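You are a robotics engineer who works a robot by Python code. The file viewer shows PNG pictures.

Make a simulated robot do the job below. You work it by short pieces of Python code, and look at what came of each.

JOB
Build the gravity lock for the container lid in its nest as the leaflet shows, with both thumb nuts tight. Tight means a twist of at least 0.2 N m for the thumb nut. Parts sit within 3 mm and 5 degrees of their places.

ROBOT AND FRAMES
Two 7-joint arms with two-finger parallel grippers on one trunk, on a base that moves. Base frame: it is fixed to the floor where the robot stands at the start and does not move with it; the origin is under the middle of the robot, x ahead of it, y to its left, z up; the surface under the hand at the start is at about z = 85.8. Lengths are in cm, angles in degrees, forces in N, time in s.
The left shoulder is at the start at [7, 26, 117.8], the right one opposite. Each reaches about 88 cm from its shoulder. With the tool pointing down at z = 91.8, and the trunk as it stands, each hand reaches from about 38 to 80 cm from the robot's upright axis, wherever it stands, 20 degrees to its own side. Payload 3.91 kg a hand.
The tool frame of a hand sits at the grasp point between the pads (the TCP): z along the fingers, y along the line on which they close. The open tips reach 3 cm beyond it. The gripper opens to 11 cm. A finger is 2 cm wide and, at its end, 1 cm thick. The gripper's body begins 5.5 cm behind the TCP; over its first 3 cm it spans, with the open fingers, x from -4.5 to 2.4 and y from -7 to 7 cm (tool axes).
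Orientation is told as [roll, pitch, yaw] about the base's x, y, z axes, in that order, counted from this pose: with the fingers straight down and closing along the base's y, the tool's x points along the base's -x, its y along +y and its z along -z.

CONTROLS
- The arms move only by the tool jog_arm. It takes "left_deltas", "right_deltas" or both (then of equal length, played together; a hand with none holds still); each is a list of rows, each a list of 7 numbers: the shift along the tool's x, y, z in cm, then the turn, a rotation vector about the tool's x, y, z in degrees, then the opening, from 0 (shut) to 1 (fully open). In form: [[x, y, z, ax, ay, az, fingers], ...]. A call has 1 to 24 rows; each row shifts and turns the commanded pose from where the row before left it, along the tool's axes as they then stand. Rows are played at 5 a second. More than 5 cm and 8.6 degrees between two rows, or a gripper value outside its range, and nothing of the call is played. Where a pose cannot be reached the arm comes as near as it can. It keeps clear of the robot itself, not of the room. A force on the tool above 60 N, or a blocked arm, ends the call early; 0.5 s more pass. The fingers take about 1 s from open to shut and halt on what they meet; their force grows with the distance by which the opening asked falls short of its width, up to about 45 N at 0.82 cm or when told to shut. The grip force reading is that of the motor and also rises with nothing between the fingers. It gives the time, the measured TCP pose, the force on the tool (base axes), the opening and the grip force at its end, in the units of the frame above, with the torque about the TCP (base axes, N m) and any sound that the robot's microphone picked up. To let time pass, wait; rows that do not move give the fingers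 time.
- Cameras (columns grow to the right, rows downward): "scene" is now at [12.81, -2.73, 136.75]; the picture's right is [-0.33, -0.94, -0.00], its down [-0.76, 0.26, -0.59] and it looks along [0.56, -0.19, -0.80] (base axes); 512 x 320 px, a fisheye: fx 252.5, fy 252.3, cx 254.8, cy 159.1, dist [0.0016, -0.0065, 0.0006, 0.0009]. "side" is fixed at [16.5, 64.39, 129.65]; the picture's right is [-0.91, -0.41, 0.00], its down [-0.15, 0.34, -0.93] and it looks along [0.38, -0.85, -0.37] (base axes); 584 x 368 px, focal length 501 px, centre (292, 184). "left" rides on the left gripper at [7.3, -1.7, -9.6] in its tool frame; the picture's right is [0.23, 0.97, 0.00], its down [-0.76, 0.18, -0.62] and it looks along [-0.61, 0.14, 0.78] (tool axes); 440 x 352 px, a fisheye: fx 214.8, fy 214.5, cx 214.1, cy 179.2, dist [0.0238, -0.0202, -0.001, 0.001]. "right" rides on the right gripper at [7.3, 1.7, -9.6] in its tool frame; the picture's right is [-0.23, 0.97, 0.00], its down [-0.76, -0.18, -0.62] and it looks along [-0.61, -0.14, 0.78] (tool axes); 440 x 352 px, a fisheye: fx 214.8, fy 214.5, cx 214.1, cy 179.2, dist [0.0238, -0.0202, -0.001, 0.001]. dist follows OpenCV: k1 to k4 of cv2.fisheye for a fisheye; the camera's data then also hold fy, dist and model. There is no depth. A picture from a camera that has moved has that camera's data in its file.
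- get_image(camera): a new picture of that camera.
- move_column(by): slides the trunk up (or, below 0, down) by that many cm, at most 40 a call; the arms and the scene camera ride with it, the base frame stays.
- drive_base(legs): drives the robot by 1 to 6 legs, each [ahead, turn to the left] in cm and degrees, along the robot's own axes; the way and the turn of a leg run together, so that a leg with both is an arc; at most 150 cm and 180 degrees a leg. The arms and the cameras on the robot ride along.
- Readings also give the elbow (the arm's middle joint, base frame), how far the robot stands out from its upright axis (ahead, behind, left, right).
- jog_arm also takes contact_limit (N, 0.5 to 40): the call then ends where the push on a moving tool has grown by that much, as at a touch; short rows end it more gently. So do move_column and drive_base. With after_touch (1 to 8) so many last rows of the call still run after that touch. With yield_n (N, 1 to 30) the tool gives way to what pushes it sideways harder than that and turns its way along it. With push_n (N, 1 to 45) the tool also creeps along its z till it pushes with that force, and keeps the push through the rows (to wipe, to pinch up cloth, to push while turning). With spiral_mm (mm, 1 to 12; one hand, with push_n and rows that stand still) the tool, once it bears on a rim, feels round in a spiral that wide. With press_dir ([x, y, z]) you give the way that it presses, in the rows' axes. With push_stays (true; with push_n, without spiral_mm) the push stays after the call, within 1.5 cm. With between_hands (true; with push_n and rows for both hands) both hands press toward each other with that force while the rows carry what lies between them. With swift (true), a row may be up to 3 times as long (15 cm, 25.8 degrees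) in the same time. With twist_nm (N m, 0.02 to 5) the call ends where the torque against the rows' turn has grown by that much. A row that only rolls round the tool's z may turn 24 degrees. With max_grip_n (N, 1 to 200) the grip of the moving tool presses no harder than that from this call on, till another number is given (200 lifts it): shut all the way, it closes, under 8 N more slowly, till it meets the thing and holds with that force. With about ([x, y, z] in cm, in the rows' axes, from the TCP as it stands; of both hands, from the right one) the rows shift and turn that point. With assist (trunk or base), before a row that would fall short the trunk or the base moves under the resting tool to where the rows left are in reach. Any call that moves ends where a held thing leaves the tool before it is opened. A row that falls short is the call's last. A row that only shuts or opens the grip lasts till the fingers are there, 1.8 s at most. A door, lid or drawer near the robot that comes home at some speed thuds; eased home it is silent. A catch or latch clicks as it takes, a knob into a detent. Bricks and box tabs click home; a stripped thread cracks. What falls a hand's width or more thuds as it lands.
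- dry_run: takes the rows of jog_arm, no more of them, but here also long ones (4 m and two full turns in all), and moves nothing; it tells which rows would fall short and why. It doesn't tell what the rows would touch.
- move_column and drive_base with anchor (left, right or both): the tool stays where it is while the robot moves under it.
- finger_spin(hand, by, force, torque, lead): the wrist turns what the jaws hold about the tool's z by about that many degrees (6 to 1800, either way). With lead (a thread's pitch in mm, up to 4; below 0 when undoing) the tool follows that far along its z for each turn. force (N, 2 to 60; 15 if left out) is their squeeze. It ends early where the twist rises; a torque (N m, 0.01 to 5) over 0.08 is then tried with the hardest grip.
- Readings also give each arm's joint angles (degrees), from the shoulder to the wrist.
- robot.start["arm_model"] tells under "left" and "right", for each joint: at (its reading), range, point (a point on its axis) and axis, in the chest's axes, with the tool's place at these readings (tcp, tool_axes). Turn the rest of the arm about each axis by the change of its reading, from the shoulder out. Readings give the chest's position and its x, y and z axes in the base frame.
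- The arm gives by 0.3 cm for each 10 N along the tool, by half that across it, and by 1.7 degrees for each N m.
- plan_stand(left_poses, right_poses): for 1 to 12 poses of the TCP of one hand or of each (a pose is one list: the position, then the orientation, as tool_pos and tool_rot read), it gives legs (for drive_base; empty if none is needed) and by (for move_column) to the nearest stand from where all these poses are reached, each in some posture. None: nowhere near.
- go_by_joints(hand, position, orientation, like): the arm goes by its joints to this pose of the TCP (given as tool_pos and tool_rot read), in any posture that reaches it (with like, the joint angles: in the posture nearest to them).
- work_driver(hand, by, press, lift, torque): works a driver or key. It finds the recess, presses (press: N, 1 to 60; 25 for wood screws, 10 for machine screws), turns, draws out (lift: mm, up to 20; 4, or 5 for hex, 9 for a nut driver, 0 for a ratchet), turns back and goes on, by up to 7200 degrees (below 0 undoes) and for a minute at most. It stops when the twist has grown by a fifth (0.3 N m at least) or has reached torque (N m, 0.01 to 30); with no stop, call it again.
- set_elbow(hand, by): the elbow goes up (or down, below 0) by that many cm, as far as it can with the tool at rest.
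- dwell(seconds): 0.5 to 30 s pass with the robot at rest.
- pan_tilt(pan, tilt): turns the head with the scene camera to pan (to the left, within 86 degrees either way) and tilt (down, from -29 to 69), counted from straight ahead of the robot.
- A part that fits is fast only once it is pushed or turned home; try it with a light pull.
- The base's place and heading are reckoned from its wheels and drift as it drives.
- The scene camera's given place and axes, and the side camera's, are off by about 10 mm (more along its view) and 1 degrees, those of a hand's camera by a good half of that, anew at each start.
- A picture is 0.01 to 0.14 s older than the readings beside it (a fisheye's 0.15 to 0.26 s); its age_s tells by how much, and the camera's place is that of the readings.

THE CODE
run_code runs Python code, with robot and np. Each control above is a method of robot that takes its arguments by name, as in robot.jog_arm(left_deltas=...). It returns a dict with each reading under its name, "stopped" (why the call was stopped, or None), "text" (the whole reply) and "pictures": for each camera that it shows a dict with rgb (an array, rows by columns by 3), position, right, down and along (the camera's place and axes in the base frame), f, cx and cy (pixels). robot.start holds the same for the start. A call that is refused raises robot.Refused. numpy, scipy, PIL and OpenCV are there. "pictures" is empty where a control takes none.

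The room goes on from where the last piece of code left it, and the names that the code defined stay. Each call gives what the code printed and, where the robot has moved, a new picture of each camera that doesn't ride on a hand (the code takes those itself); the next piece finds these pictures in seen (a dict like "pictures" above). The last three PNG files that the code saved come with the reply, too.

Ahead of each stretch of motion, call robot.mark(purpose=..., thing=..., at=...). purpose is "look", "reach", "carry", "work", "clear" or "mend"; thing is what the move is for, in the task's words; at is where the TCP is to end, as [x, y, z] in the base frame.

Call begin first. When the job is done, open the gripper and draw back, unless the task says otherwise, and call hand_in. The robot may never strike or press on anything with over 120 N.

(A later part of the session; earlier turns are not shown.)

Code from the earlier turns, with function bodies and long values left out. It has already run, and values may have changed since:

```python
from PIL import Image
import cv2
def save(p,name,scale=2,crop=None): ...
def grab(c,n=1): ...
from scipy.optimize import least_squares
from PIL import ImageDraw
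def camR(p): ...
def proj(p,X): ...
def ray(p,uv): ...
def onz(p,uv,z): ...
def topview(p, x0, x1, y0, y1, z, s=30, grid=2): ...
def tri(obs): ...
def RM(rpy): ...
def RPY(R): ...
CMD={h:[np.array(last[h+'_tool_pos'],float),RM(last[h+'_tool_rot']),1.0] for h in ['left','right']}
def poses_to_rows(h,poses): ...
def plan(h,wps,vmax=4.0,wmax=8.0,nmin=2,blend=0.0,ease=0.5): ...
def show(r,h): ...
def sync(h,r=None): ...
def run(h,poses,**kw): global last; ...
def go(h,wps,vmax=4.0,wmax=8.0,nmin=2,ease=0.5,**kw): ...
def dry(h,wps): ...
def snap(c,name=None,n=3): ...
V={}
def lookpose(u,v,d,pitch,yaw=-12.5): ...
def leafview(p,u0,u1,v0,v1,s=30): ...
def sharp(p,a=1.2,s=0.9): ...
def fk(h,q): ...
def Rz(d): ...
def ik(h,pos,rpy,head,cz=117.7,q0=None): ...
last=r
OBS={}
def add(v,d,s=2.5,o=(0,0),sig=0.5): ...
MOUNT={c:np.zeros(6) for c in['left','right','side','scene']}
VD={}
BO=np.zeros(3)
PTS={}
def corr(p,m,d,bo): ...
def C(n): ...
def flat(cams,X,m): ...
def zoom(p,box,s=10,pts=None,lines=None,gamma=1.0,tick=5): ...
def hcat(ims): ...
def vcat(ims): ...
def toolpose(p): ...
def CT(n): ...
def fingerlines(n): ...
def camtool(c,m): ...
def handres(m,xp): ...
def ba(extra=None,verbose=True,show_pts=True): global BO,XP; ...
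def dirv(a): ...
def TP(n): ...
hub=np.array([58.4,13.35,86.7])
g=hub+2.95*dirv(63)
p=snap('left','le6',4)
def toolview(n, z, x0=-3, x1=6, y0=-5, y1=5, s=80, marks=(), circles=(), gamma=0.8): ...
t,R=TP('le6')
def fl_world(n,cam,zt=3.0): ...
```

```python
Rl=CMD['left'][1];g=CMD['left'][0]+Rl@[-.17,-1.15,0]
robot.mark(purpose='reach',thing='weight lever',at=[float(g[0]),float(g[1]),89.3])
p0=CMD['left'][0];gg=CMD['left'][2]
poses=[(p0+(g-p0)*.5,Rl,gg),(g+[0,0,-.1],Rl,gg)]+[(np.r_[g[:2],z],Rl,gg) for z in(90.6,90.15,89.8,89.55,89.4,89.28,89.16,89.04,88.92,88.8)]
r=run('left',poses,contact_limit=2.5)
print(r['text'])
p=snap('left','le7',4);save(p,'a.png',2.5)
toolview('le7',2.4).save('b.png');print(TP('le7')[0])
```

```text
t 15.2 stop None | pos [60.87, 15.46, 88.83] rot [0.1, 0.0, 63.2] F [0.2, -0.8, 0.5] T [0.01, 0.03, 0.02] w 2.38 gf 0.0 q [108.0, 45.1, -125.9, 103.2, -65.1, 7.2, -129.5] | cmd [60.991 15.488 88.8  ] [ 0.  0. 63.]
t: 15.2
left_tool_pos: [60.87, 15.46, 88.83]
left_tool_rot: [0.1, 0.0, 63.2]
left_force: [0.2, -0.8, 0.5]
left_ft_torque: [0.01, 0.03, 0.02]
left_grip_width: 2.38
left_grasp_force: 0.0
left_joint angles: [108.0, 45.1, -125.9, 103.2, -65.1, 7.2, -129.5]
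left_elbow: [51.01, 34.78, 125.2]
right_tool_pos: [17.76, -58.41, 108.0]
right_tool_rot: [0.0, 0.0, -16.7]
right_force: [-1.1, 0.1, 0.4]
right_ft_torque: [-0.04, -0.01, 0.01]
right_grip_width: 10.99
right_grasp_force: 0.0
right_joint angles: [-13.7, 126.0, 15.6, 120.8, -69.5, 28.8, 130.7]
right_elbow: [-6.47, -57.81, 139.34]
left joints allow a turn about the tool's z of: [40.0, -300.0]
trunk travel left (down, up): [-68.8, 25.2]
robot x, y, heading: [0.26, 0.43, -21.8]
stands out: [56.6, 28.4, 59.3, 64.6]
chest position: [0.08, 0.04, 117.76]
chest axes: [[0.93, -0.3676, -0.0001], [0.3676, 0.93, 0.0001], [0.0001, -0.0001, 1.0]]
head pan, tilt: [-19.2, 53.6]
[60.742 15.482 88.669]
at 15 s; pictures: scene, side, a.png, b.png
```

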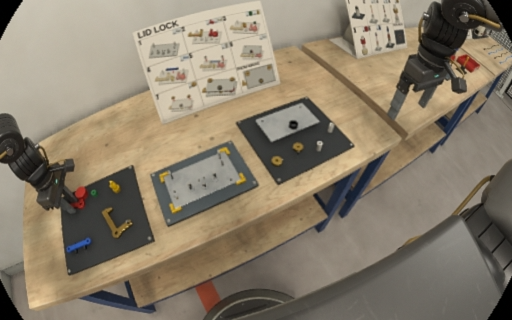

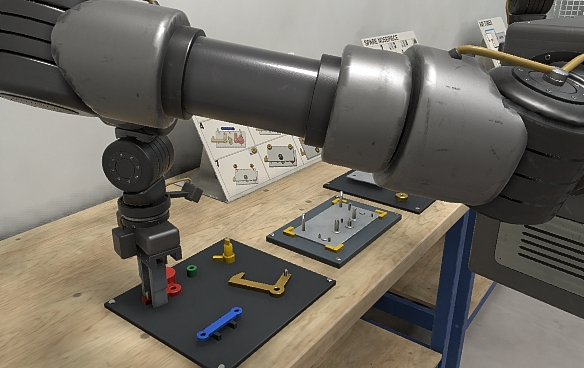

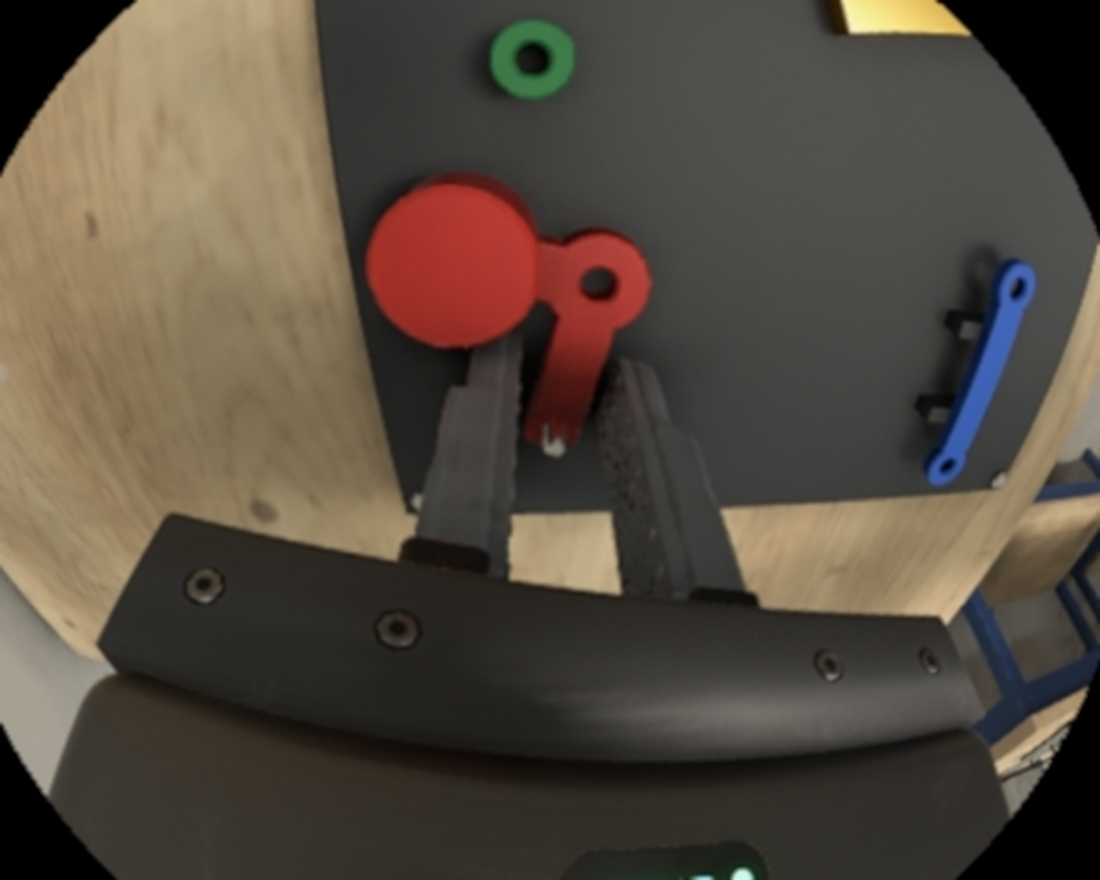

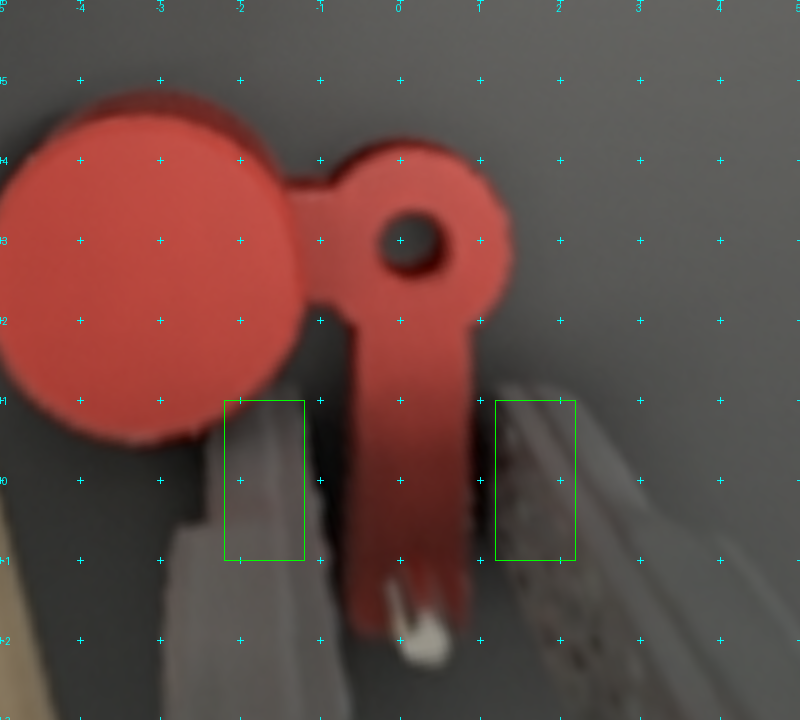

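```python
add('le7',dict(D=(999,479),l1=(1016,287),l2=(946,465),gr=(533,59),rd2=(598,283),wt2=(453,265),k3=(263,511)))
add('le6',dict(rd2=(541,253),wt2=(415,240),k3=(255,474)))
add('le5',dict(k3=(106,375)));add('le3',dict(k3=(165,327)))
OBS[('si0','rd2')]=(np.array([173,287.3]),.5)
def flat(cams,X,m):
    o=[]
    for g in(['A','B','C','D','I','J','K','L'],['E','F','G','H'],['k1','k2','k3']):
        z=np.array([X[k][2] for k in g]);o.append((z-z.mean())/.04)
    return np.concatenate(o)
ba(flat)
snap('side','si7',2);print(TP('le7')[0])
zoom(V['si7'],(130,265,195,320),14,lines=fl_world('le7',C('si7')),gamma=.7).save('a.png')
```

```text
cost 53.89376854296249 377 BO [ 0.139 -0.02   0.315] XP [ 0.96   0.07   2.985  2.379  4.532 -6.46   2.369  2.495 -6.458] hand rms 0.5479937281739012
left [-0.542 -0.038  0.44  -0.218  0.579 -0.118] [0.03  0.071 0.121 0.139 0.101 0.092]
right [ 0.193 -0.17  -0.184  0.457 -0.179 -0.57 ] [0.03  0.074 0.124 0.176 0.113 0.096]
side [0.036 0.12  0.479 0.015 0.322 0.554] [0.261 0.31  0.237 0.204 0.194 0.197]
scene [-0. -0. -0.  0.  0. -0.] [1. 1. 1. 1. 1. 1.]
le0 [-0.018 -0.001  0.021 -0.031 -0.005  0.038] rms 0.29
le1 [-0.009 -0.026  0.007 -0.022 -0.005 -0.093] rms 0.4
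le2 [ 0.028  0.003 -0.078 -0.067  0.022  0.062] rms 0.26
le3 [ 0.034 -0.101 -0.054 -0.08  -0.011 -0.087] rms 0.21
le5 [-0.026  0.036 -0.057 -0.002  0.061 -0.025] rms 0.24
le6 [-0.132  0.003  0.11   0.023  0.03   0.074] rms 0.21
le7 [ 0.072  0.087  0.036  0.042 -0.036 -0.009] rms 0.1
ri0 [-0.027  0.01   0.016 -0.     0.029 -0.026] rms 0.3
ri1 [ 0.052 -0.01   0.048  0.057 -0.135 -0.053] rms 0.21
ri2 [ 0.001 -0.004 -0.039 -0.015  0.015 -0.011] rms 0.37
si0 [ 0.001 -0.002 -0.001 -0.001  0.003  0.005] rms 0.24
A [39.19   0.011 85.851] [0.068 0.071 0.149]
B [60.81  -4.724 85.861] [0.13  0.105 0.151]
C [65.975 18.95  85.859] [0.077 0.09  0.15 ]
D [44.28  23.641 85.879] [0.066 0.082 0.145]
E [39.938 -6.076 86.233] [0.073 0.069 0.155]
F [ 35.286 -27.746  86.226] [0.094 0.08  0.154]
G [ 49.149 -30.792  86.222] [0.109 0.083 0.155]
H [53.832 -9.082 86.23 ] [0.1   0.089 0.156]
I [ 32.076 -33.015  85.879] [0.098 0.082 0.149]
J [ 27.018 -56.69   85.864] [0.125 0.103 0.15 ]
K [ 48.558 -61.406  85.852] [0.169 0.134 0.152]
L [ 53.65  -37.751  85.857] [0.132 0.094 0.151]
gr [59.586  7.843 87.007] [0.057 0.065 0.165]
hk [45.061  6.657 86.436] [0.063 0.067 0.15 ]
k1 [ 54.674 -28.482  84.867] [0.127 0.098 0.175]
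k2 [ 54.432 -24.096  84.872] [0.12  0.093 0.175]
k3 [72.973 18.861 84.86 ] [0.136 0.115 0.177]
l1 [47.497 14.425 86.994] [0.059 0.065 0.146]
l2 [48.846 20.687 86.982] [0.058 0.08  0.147]
rd [53.692 15.086 86.374] [0.062 0.077 0.161]
rd2 [59.377 12.931 86.403] [0.056 0.075 0.167]
wt [56.792 14.275 87.38 ] [0.064 0.077 0.163]
wt2 [62.314 11.596 86.827] [0.16  0.158 0.572]
[60.821 15.576 88.711]
at 15 s; pictures: a.png
```

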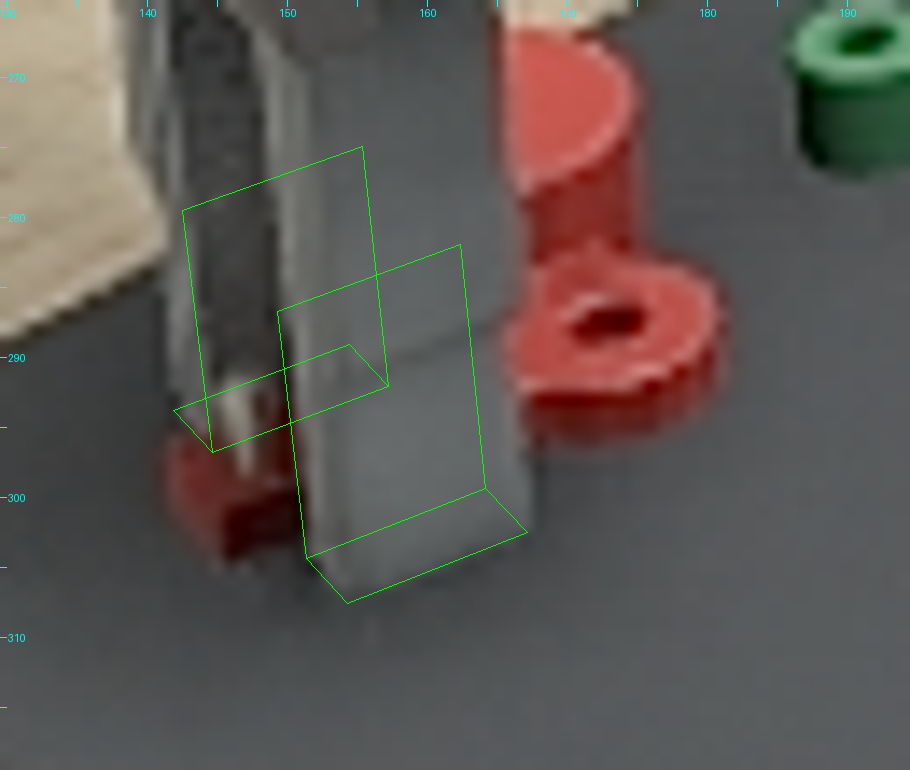

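```python
def grip(h,g,n=2,d=(0,0,0),**kw):
    p,R,_=CMD[h];p=p+R@np.array(d,float)
    return run(h,[(p,R,g)]*n,**kw)
r=grip('left',0,2,d=(0,.1,-.03))
p=snap('left','le8',4)
robot.mark(purpose='carry',thing='weight lever',at=[45,-22,90])
p0=CMD['left'][0]
r=go('left',[(p0+[-.3,-.5,3],None,0),(p0+[-1.5,-3,7.5],[0,0,57],0)],vmax=2.5)
p=snap('left','le9',4)
hcat([toolview('le8',2.35,y0=-5.5,y1=2.5),toolview('le9',2.35,y0=-5.5,y1=2.5)]).save('a.png')
```

```text
t 15.8 stop None | pos [60.82, 15.49, 88.82] rot [0.0, 0.1, 63.2] F [0.6, -0.7, 0.6] T [0.01, 0.0, -0.04] w 1.32 gf 44.6 q [108.0, 45.3, -125.9, 103.4, -65.0, 7.1, -129.5] | cmd [60.902 15.533 88.83 ] [ 0.  0. 63.]
t 17.1 stop None | pos [59.33, 12.56, 96.41] rot [0.4, -0.2, 57.3] F [-0.5, -0.5, -1.5] T [0.03, 0.0, -0.03] w 1.31 gf 44.8 q [116.9, 42.1, -123.4, 107.6, -70.5, 14.5, -129.1] | cmd [59.402 12.533 96.33 ] [ 0.  0. 57.]
at 17 s; pictures: scene, side, a.png
```

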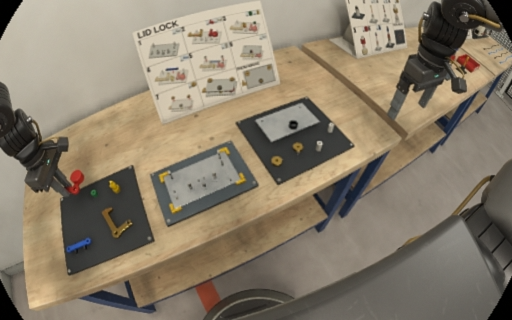

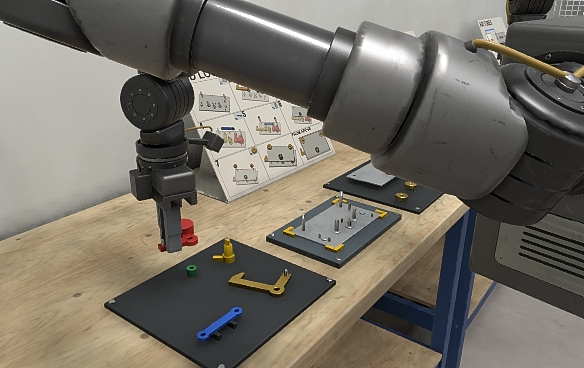

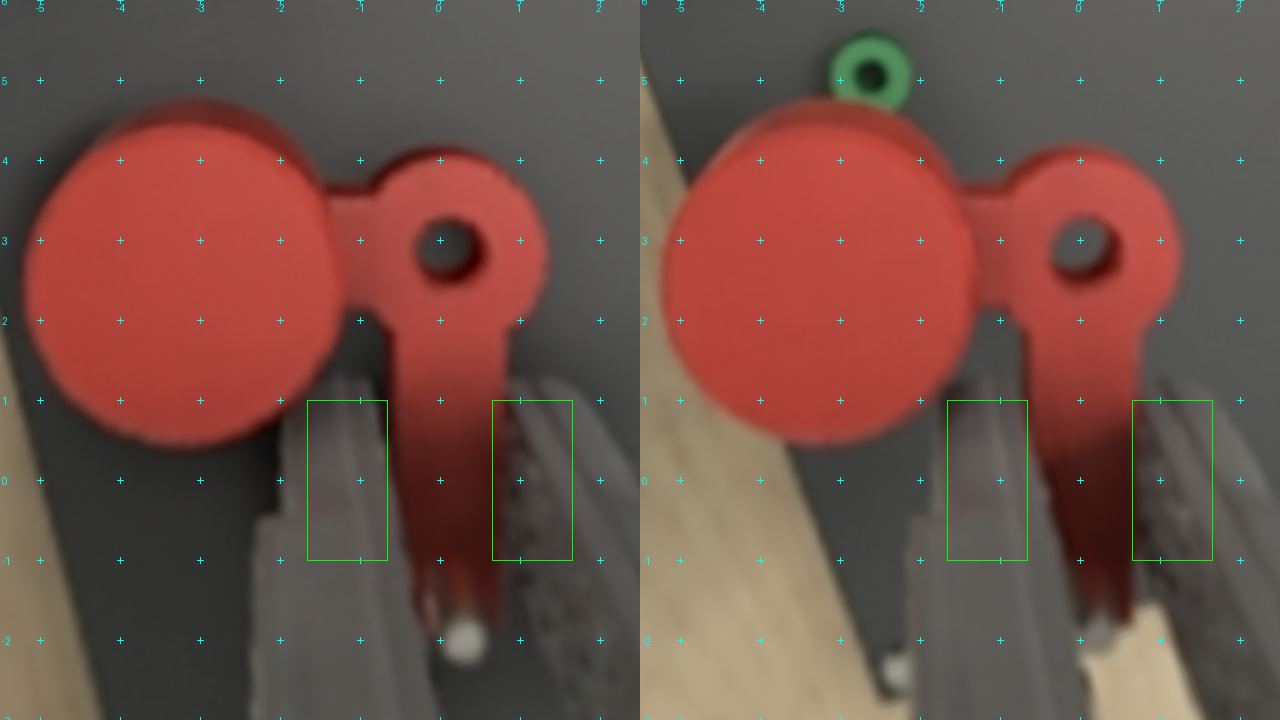

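```python
def go(h,wps,vmax=4.0,wmax=8.0,nmin=2,ease=0.5,still=1,**kw):
    ps=plan(h,wps,vmax,wmax,nmin,ease=ease);return run(h,ps+[ps[-1]]*still,**kw)
print(np.degrees(np.arctan2(*(PTS['E']+PTS['H']-PTS['F']-PTS['G'])[[1,0]]))-90)
print(tri([(C('si0'),np.array([597,378])/6+[255,145]-.5),(C('ri0'),np.array([758,189])/2.5-.5),(C('le2'),np.array([205,119])/2.5-.5)]))
r=go('left',[([49,-11,97],[0,0,8],0)],ease=.3)
p=snap('left','n1',4);save(p,'a.png',2.5)
r=go('left',[([44.9,-21.8,95],[0,0,-12.1],0)])
p=snap('left','n2',4);save(p,'b.png',2.5)
```

```text
-12.144282655901492
(array([ 42.059, -21.168,  88.8  ]), [array([0.13, 0.41]), array([ 0.3 , -0.28]), array([-0.97,  0.52])])
t 19.4 stop None | pos [48.83, -11.0, 97.13] rot [-0.1, -0.1, 8.0] F [0.7, -0.3, -1.6] T [0.05, -0.03, 0.06] w 1.31 gf 45.4 q [113.3, 9.2, -113.8, 103.5, -65.4, 17.8, -147.1] | cmd [ 49. -11.  97.] [0. 0. 8.]
t 20.7 stop None | pos [44.72, -21.87, 94.92] rot [-0.3, -0.1, -11.9] F [0.3, -0.1, -1.1] T [0.05, -0.04, 0.05] w 1.31 gf 44.6 q [110.9, -8.3, -114.9, 87.2, -62.8, 21.8, -164.0] | cmd [ 44.9 -21.8  95. ] [  0.    0.  -12.1]
at 21 s; pictures: scene, side, a.png, b.png
```

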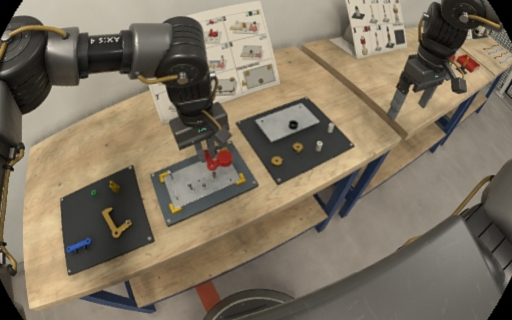

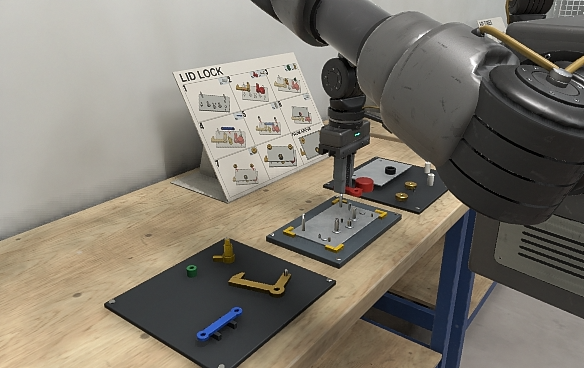

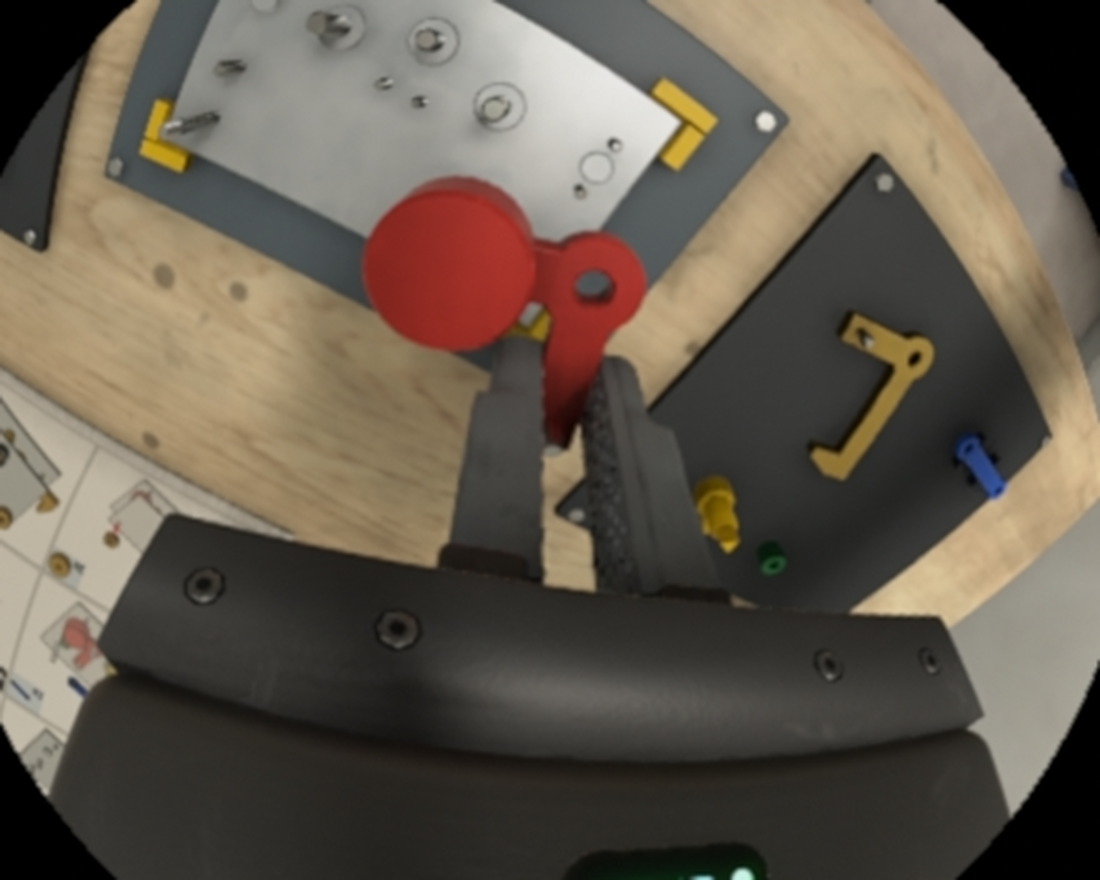

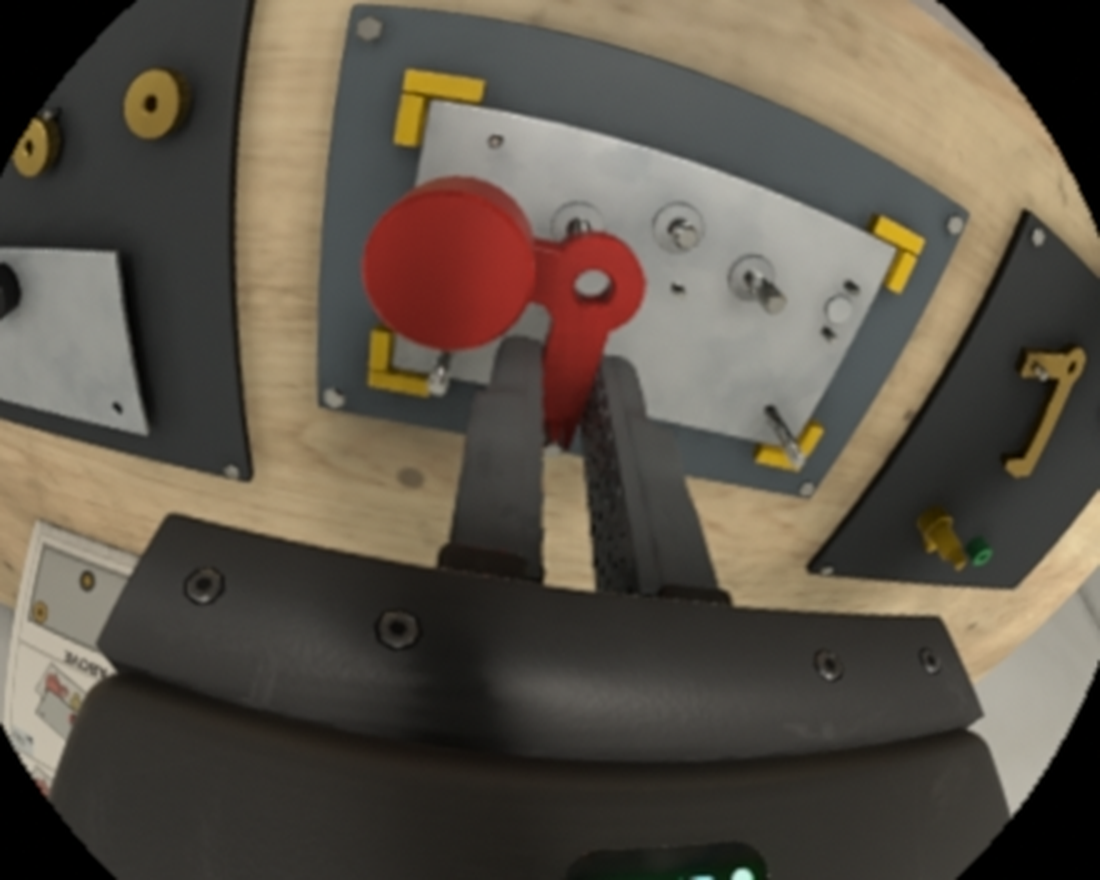

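```python
zoom(V['n1'],(35,0,215,80),8).save('a.png')
zoom(V['n2'],(205,70,395,205),7).save('b.png')
zoom(V['si0'],(280,185,392,255),12).save('c.png')
```

```text
at 21 s; pictures: a.png, b.png, c.png
```

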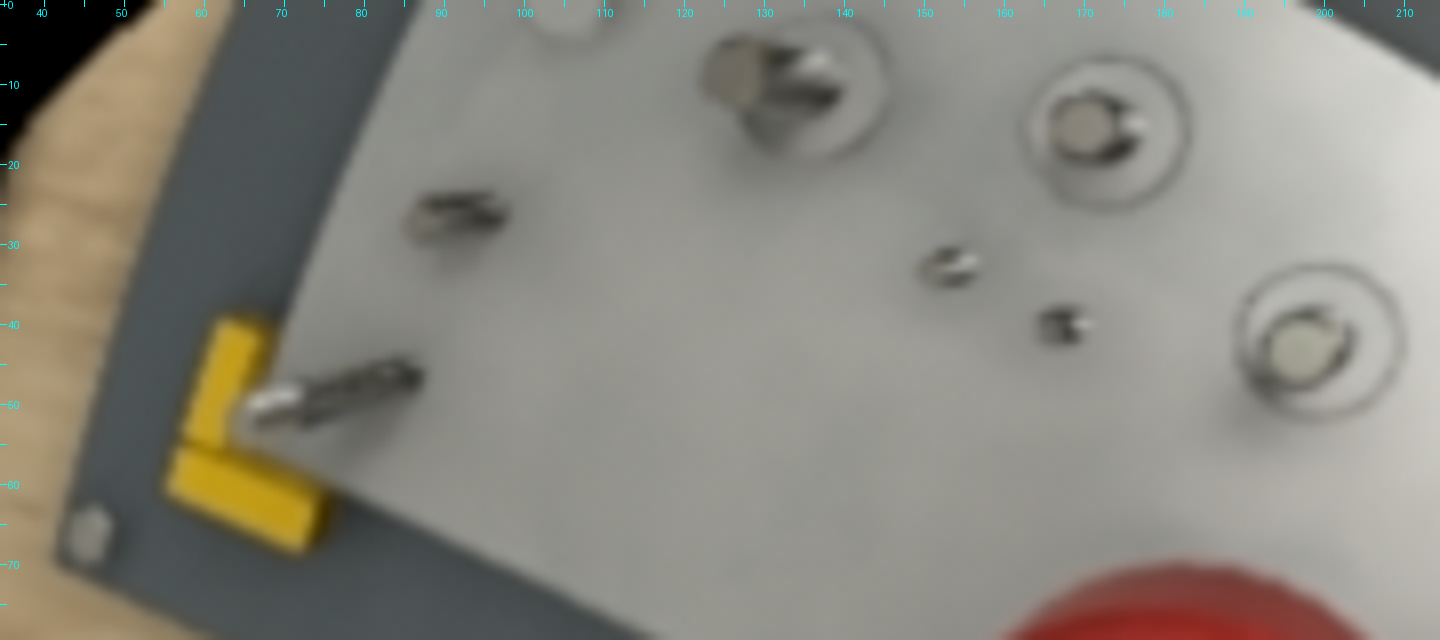

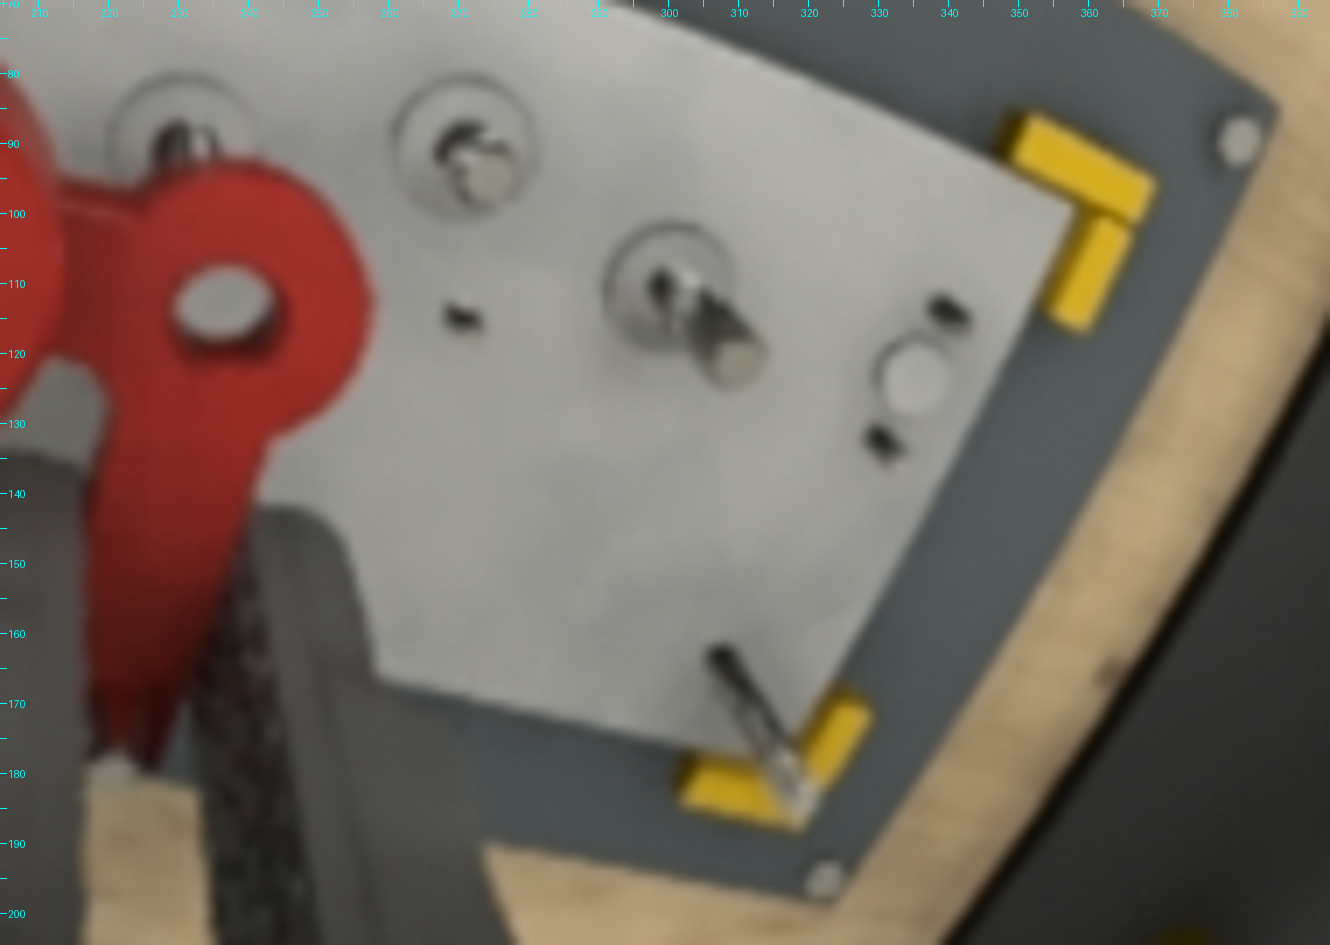

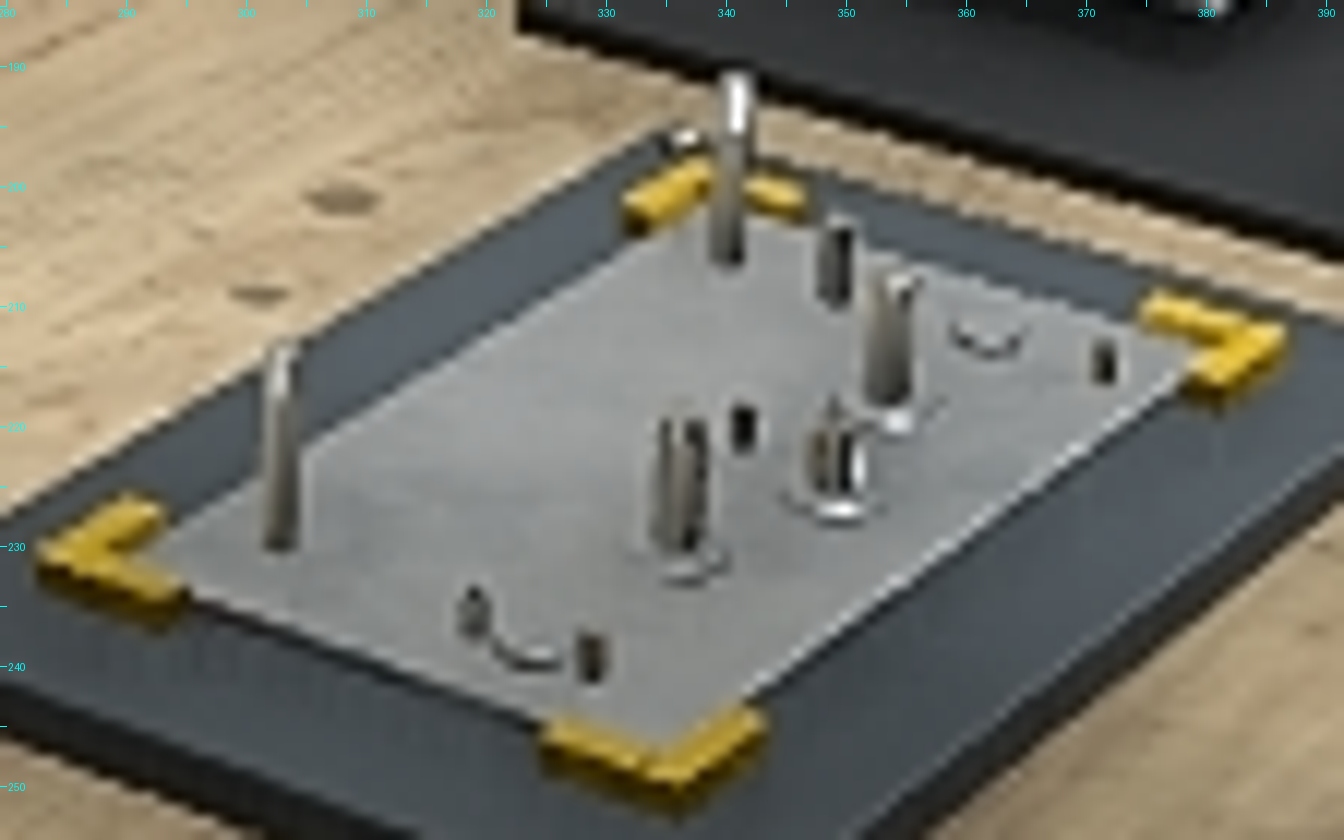

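```python
add('n1',dict(bR=(812,80),pR=(732,73),bC=(1107,133),pC=(1082,128),bH=(1320,342),pH=(1298,351),pG=(423,222),sR=(252,417),G=(90,535),c1=(940,269),c2=(1059,327)),8,(35,0),.35)
add('n1',dict(E=(765,121),A=(884,182),L=(30,237),k1=(163,276),k2=(238,291),B=(577,515),hk=(914,358),gr=(773,564),l1=(968,448),D=(1046,443),dH=(597,167),h1=(615,147),h2=(580,194)))
add('n2',dict(bR=(182,146),bC=(465,147),pC=(488,175),bH=(670,287),pH=(738,363),dH=(915,378),sL=(800,812),E=(1240,141),H=(824,881)),7,(205,70),.35)
add('n2',dict(F=(369,28),G=(333,398),L=(231,471),A=(1038,237),B=(827,570),k1=(410,477),gr=(981,555),w1=(495,142),sR=(436,388)))
add('si0',dict(pR=(892,275),pH=(682,415),pC=(838,418),pG=(838,222),sR=(737,75),sL=(283,345),dH=(528,647),dR=(987,335),w1=(1105,340),h1=(592,632),h2=(474,590),c2=(742,403),bH=(680,545),bC=(835,487),bR=(889,400)),12,(280,185),.5)
add('le2',dict(bR=(221,116),bC=(277,129),bH=(314,178),dH=(377,222),dR=(182,87),sL=(299,310),sR=(113,179)),sig=.7)
add('ri0',dict(bR=(748,182),bC=(793,173),bH=(833,193),dR=(694,177),w1=(703,145)),sig=.7)
def flat(cams,X,m):
    o=[]
    for g in(['A','B','C','D','I','J','K','L'],['E','F','G','H'],['k1','k2','k3'],['bR','bC','bH','dH','dR'],['pR','pH'],['sL','sR'],['h1','h2','w1','c2']):
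        z=np.array([X[k][2] for k in g]);o.append((z-z.mean())/.03)
    for a_ in 'RCH':o.append((X['b'+a_]-X['p'+a_])[:2]/.02)
    return np.concatenate(o)
ba(flat)
ang=np.degrees(np.arctan2(*(PTS['E']+PTS['H']-PTS['F']-PTS['G'])[[1,0]]))-90;print(ang,np.degrees(np.arctan2(*(PTS['bH']-PTS['bR'])[[1,0]]))-90)
t,R=TP('n2');print(t,RPY(R),CMD['left'][0])
for k in ['bR','pR','bC','pC','bH','pH','dH','dR','pG','sL','sR','h1','h2','w1','c2']:print(k,Rz(-ang)@(PTS[k]-PTS['bC']),R.T@(PTS[k]-t))
toolview('n2',2.35,y0=-3,y1=3,x0=0,x1=6,s=120,circles=[(2.87,.0,.45),(2.87,0,1.25)]).save('a.png')
```

```text
cost 101.11316745128381 544 BO [ 0.106 -0.019  0.292] XP [ 0.962  0.079  2.988  2.378  4.559 -6.46   2.363  2.512 -6.455] hand rms 0.5220306991433865
left [-0.558 -0.057  0.415 -0.13   0.525 -0.088] [0.026 0.069 0.117 0.118 0.089 0.084]
right [ 0.2   -0.189 -0.215  0.527 -0.172 -0.568] [0.028 0.072 0.12  0.157 0.109 0.093]
side [-0.022 -0.034  0.378  0.072  0.272  0.638] [0.246 0.291 0.215 0.191 0.182 0.189]
scene [-0. -0.  0. -0. -0. -0.] [1. 1. 1. 1. 1. 1.]
le0 [-0.024 -0.018  0.021 -0.059  0.005  0.02 ] rms 0.28
le1 [-0.028 -0.043  0.002 -0.033  0.025 -0.147] rms 0.42
le2 [ 0.015 -0.015 -0.066 -0.112  0.04   0.022] rms 0.45
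le3 [ 0.032 -0.121 -0.041 -0.083 -0.013 -0.093] rms 0.21
le5 [-0.027  0.026 -0.04  -0.002  0.057 -0.028] rms 0.23
le6 [-0.123 -0.003  0.123  0.022  0.033  0.076] rms 0.21
le7 [ 0.084  0.083  0.048  0.046 -0.031 -0.004] rms 0.12
n1 [ 0.065  0.152 -0.002  0.01  -0.02   0.045] rms 0.22
n2 [-0.028 -0.049 -0.055  0.051 -0.059  0.046] rms 0.27
ri0 [-0.025  0.022  0.019 -0.006  0.028 -0.026] rms 0.32
ri1 [ 0.055 -0.005  0.056  0.065 -0.152 -0.045] rms 0.24
ri2 [-0.008 -0.    -0.041 -0.007  0.026 -0.008] rms 0.36
si0 [ 0.001 -0.002 -0.001 -0.001  0.005  0.005] rms 0.62
A [39.163 -0.037 85.9  ] [0.054 0.061 0.14 ]
B [60.784 -4.719 85.907] [0.099 0.08  0.142]
C [65.971 18.937 85.903] [0.073 0.086 0.141]
D [44.272 23.621 85.92 ] [0.061 0.077 0.139]
E [39.91  -6.11  86.305] [0.055 0.056 0.142]
F [ 35.229 -27.765  86.3  ] [0.076 0.062 0.143]
G [ 49.104 -30.808  86.294] [0.088 0.067 0.143]
H [53.791 -9.114 86.295] [0.079 0.067 0.143]
I [ 32.044 -33.027  85.922] [0.085 0.073 0.141]
J [ 26.988 -56.677  85.91 ] [0.113 0.094 0.142]
K [ 48.517 -61.408  85.903] [0.153 0.122 0.142]
L [ 53.664 -37.757  85.905] [0.109 0.081 0.142]
bC [ 41.828 -17.861  86.72 ] [0.063 0.05  0.145]
bH [ 43.385 -14.94   86.718] [0.06  0.05  0.145]
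bR [ 42.02  -21.198  86.736] [0.067 0.052 0.146]
c2 [ 43.991 -17.552  87.314] [0.07  0.06  0.156]
dH [ 44.234 -11.018  86.714] [0.062 0.057 0.145]
dR [ 41.318 -24.498  86.71 ] [0.093 0.1   0.146]
gr [59.61   7.817 86.957] [0.053 0.061 0.151]
h1 [ 43.254 -10.833  87.291] [0.067 0.064 0.153]
h2 [ 45.279 -11.279  87.293] [0.07  0.064 0.153]
hk [45.063  6.616 86.432] [0.054 0.062 0.144]
k1 [ 54.618 -28.502  84.923] [0.107 0.076 0.162]
k2 [ 54.381 -24.131  84.926] [0.101 0.076 0.162]
k3 [72.951 18.844 84.918] [0.124 0.109 0.164]
l1 [47.497 14.399 87.015] [0.052 0.06  0.14 ]
l2 [48.844 20.666 87.014] [0.056 0.076 0.143]
pC [ 41.836 -17.864  87.914] [0.063 0.05  0.152]
pG [ 44.164 -24.913  87.985] [0.08  0.122 0.213]
pH [ 43.39  -14.941  89.042] [0.06  0.05  0.146]
pR [ 42.03  -21.196  89.033] [0.068 0.054 0.148]
rd [53.692 15.065 86.4  ] [0.06  0.074 0.155]
rd2 [59.389 12.914 86.426] [0.054 0.072 0.161]
sL [ 49.166 -12.686  89.939] [0.08  0.065 0.148]
sR [ 46.257 -25.503  89.939] [0.08  0.069 0.15 ]
w1 [ 39.201 -23.798  87.296] [0.075 0.062 0.154]
wt [56.794 14.256 87.407] [0.063 0.074 0.157]
wt2 [62.339 11.591 86.81 ] [0.159 0.158 0.571]
-12.193160056048626 -12.299249871579079
[ 44.733 -21.761  94.86 ] [ -0.252  -0.088 -11.828] [ 44.9 -21.8  95. ]
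bR [ 0.892 -3.221  0.016] [2.783 0.031 8.119]
pR [ 0.902 -3.218  2.313] [2.77  0.024 5.823]
bC [0. 0. 0.] [3.655 3.258 8.12 ]
pC [ 0.008 -0.002  1.194] [3.645 3.251 6.926]
bH [ 0.904  3.184 -0.002] [2.73  6.436 8.109]
pH [0.91  3.184 2.323] [2.721 6.425 5.785]
dH [ 0.907  7.196 -0.005] [ 2.702 10.448  8.096]
dR [ 0.902 -6.595 -0.009] [ 2.794 -3.343  8.16 ]
pG [ 3.772 -6.4    1.265] [-0.079 -3.171  6.889]
sL [6.079 6.607 3.22 ] [-2.471  9.812  4.881]
sR [ 5.943 -6.535  3.219] [-2.251 -3.329  4.939]
h1 [-0.091  7.17   0.572] [ 3.699 10.426  7.517]
h2 [1.983 7.162 0.573] [ 1.625 10.404  7.519]
w1 [-1.314 -6.358  0.576] [ 5.008 -3.094  7.57 ]
c2 [2.049 0.758 0.595] [1.6   4.    7.525]
at 21 s; pictures: a.png
```

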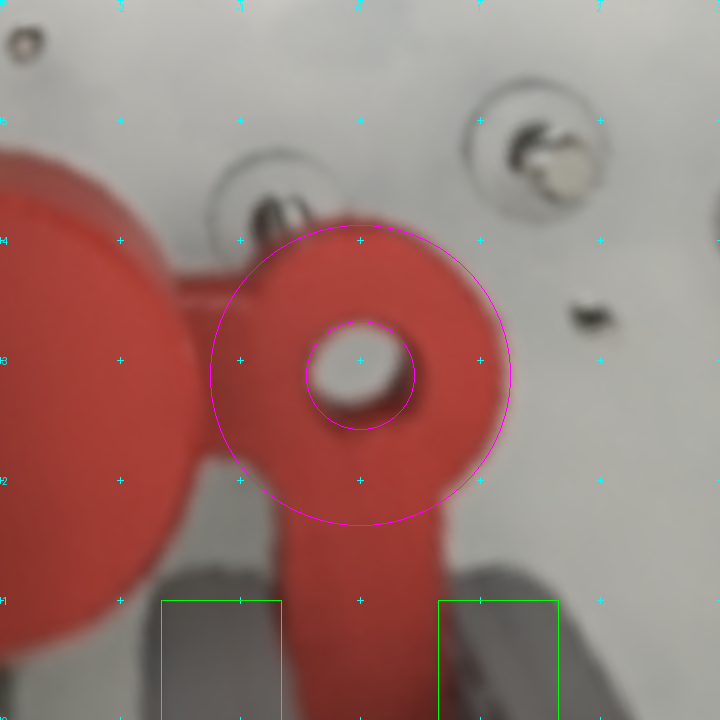

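```python
def patch(cam,X,r,s):
    g_=np.arange(-r,r+1)/s;Q=np.stack(np.broadcast_arrays(X[0]+g_[:,None],X[1]+g_[None,:],X[2]),-1);uv=proj(cam,Q).astype(np.float32)
    return cv2.remap(cam['rgb'].astype(np.float32),uv[...,0],uv[...,1],cv2.INTER_CUBIC)
def track(n,ref,X,rad=.8,search=.6,s=25):
    a=patch(C(ref),X,int(rad*s),s);b=patch(C(n),X,int(rad*s)+int(search*s),s)
    m=cv2.matchTemplate(b,a,cv2.TM_CCOEFF_NORMED);i,j=np.unravel_index(m.argmax(),m.shape)
    if not(0<i<m.shape[0]-1 and 0<j<m.shape[1]-1):return None,0
    di=.5*(m[i-1,j]-m[i+1,j])/(m[i-1,j]-2*m[i,j]+m[i+1,j]);dj=.5*(m[i,j-1]-m[i,j+1])/(m[i,j-1]-2*m[i,j]+m[i,j+1])
    return proj(C(n),X+np.array([i+di-int(search*s),j+dj-int(search*s),0])/s),m[i,j]
LM={}  # name: (reference views, radius)
for k in 'ABCDEFGHIJKL':LM[k]=.65
LM.update(dH=.8,k1=1.2,k2=1.0,k3=1.2)
REFS=['n1','n2','le2','le3','le5','le6','ri0','ri1']
def locate(n,keys=None,thr=.85,quiet=False,manual=None):
    for it in range(2):
        ob={}
        for k in (keys or LM):
            X=PTS[k];uv=proj(C(n),X)
            if not(6<uv[0]<434 and 6<uv[1]<240):continue
            dn=C(n)['position']-X;dn/=np.linalg.norm(dn)
            cand=[v for v in REFS if (v,k) in OBS and v!=n]
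            if not cand:continue
            def sc(v):
                d=C(v)['position']-X;return np.arccos(np.clip(d@dn/np.linalg.norm(d),-1,1))+np.linalg.norm(d)/40
            o,q=track(n,min(cand,key=sc),X,LM[k])
            if q>thr:ob[k]=o
        if manual:ob.update({k:np.array(u,float) for k,u in manual.items()})
        ks=list(ob);X=np.array([PTS[k] for k in ks]);uv=np.array([ob[k] for k in ks])
        f=lambda d:np.r_[((proj(corr(V[n],MOUNT[V[n]['cam']],d,BO),X)-uv)/.3).ravel(),d/[.15,.15,.15,.1,.1,.1]]
        s=least_squares(f,VD.get(n,np.zeros(6)),loss='cauchy',f_scale=2);VD[n]=s.x
    res=proj(C(n),X)-uv
    for k,u,e in zip(ks,uv,res):
        if np.linalg.norm(e)<1.2:OBS[(n,k)]=(u,.35)
    t,R=TP(n)
    if not quiet:print(n,'VD',VD[n],{k:round(float(np.linalg.norm(e)),2) for k,e in zip(ks,res)},'\n  tool',t,RPY(R),'cmd-tool',V[n]['cmd'][0]-t)
    return t,R
# yellow corners as landmarks
for k,uv in dict(yF=(418,90),yE=(905,247),yG=(384,376)).items():
    PTS[k]=onz(C('n2'),np.array(uv)/2.5-.5,86.8);OBS[('n2',k)]=(np.array(uv)/2.5-.5,.3);LM[k]=1.0
    ob=[(C('n2'),OBS[('n2',k)][0])]
    for v in['n1','le2','ri0','le1','ri1']:
        u=proj(C(v),PTS[k])
        if not(8<u[0]<432 and 8<u[1]<240):continue
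        o,q=track(v,'n2',PTS[k],1.0)
        if q>.9:OBS[(v,k)]=(o,.4);ob.append((C(v),o))
    PTS[k],e=tri(ob);print(k,PTS[k],e)
def fine(h,n,X,hole,gap_to=None,dz=0,dyaw=0):
    # shift that brings the tool point `hole` over the map point X
    t,R=TP(n);d=np.array(X,float)-(t+R@np.array(hole,float))
    d[2]=dz if gap_to is None else d[2]+gap_to
    return d
d=fine('left','n2',PTS['pR'],[2.88,.01,2.93],.35);print(d)
r=go('left',[(CMD['left'][0]+d,[0.15,0,-12.4],0)],vmax=1.2,nmin=3)
snap('left','n3',4);t,R=locate('n3');print(R.T@(PTS['pR']-t))
snap('side','si8',2)
hcat([zoom(V['n3'],(200,80,290,160),8,pts=[proj(C('n3'),PTS['pR'])]),zoom(V['si8'],(320,180,385,240),10)]).save('a.png')
```

```text
yF [ 37.475 -26.201  86.584] [array([0.  , 0.03]), array([-0.01,  0.03])]
yE [41.266 -8.78  86.769] [array([0.15, 0.25]), array([-0.11, -0.13]), array([-0.02,  0.05])]
yG [ 47.685 -28.214  86.927] [array([-0.02,  0.05]), array([ 0.05, -0.05])]
[ 0.113 -0.022 -2.542]
t 21.6 stop None | pos [44.88, -22.01, 92.42] rot [0.2, 0.3, -12.2] F [0.4, 0.0, -2.2] T [0.06, -0.06, 0.01] w 1.31 gf 45.1 q [108.1, -9.2, -116.8, 85.5, -61.6, 20.4, -165.2] | cmd [ 45.013 -21.822  92.458] [  0.15   0.   -12.4 ]
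n3 VD [ 0.086  0.07   0.44  -0.071 -0.012  0.031] {'A': 0.36, 'B': 0.79, 'E': 0.29, 'G': 0.1, 'H': 0.51, 'L': 0.18, 'dH': 0.05, 'k1': 0.09, 'yF': 0.05, 'yE': 0.13, 'yG': 0.29} 
  tool [ 45.017 -21.794  92.644] [  0.129   0.304 -12.205] cmd-tool [-0.004 -0.027 -0.187]
[ 3.026 -0.055  3.627]
at 22 s; pictures: scene, side, a.png
```

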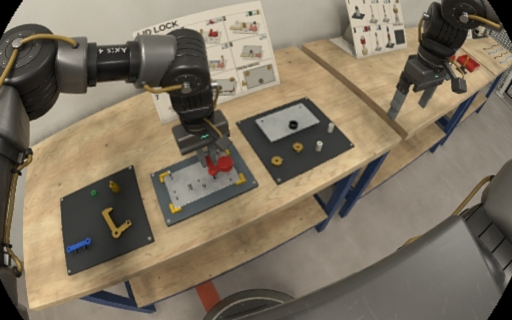

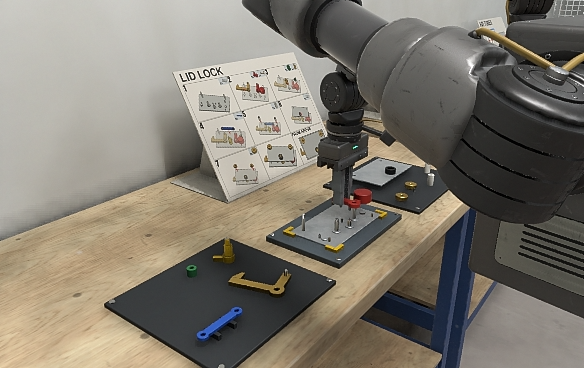

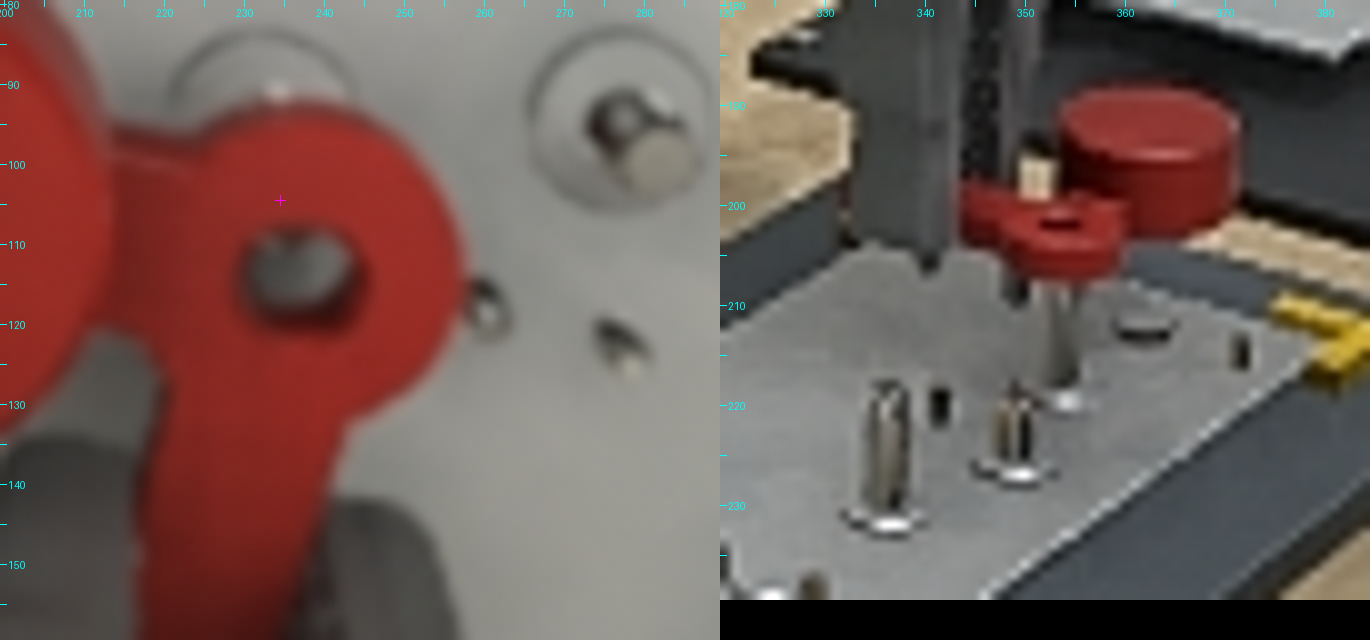

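```python
def dwell(s=.5):
    global last
    last=robot.dwell(seconds=s);return last
r=dwell();show(r,'left')
snap('left','n4',4);t,R=locate('n4');print(R.T@(PTS['pR']-t))
snap('side','si8',2)
hcat([zoom(V['n4'],(200,80,290,160),8,pts=[proj(C('n4'),PTS[k]) for k in('pR','bR','pC','bC')]),zoom(V['si8'],(330,185,380,230),14,pts=[proj(C('si8'),t+R@[2.88,.01,2.33]),proj(C('si8'),PTS['pR'])])]).save('a.png')
```

```text
t 22.1 stop None | pos [44.88, -22.0, 92.44] rot [0.2, 0.3, -12.2] F [-0.3, 0.5, -1.3] T [-0.02, -0.03, 0.02] w 1.31 gf 45.2 q [108.2, -9.1, -116.8, 85.6, -61.6, 20.4, -165.2] | cmd [ 45.013 -21.822  92.458] [  0.15   0.   -12.4 ]
n4 VD [ 0.061  0.058  0.069 -0.11  -0.012  0.007] {'A': 0.51, 'B': 0.39, 'E': 0.31, 'G': 0.14, 'H': 0.71, 'L': 0.27, 'dH': 0.13, 'k1': 0.07, 'yF': 0.17, 'yE': 0.09, 'yG': 0.2} 
  tool [ 44.993 -21.806  92.284] [  0.088   0.288 -12.227] cmd-tool [ 0.02  -0.016  0.173]
[ 3.008 -0.036  3.266]
at 22 s; pictures: scene, side, a.png
```

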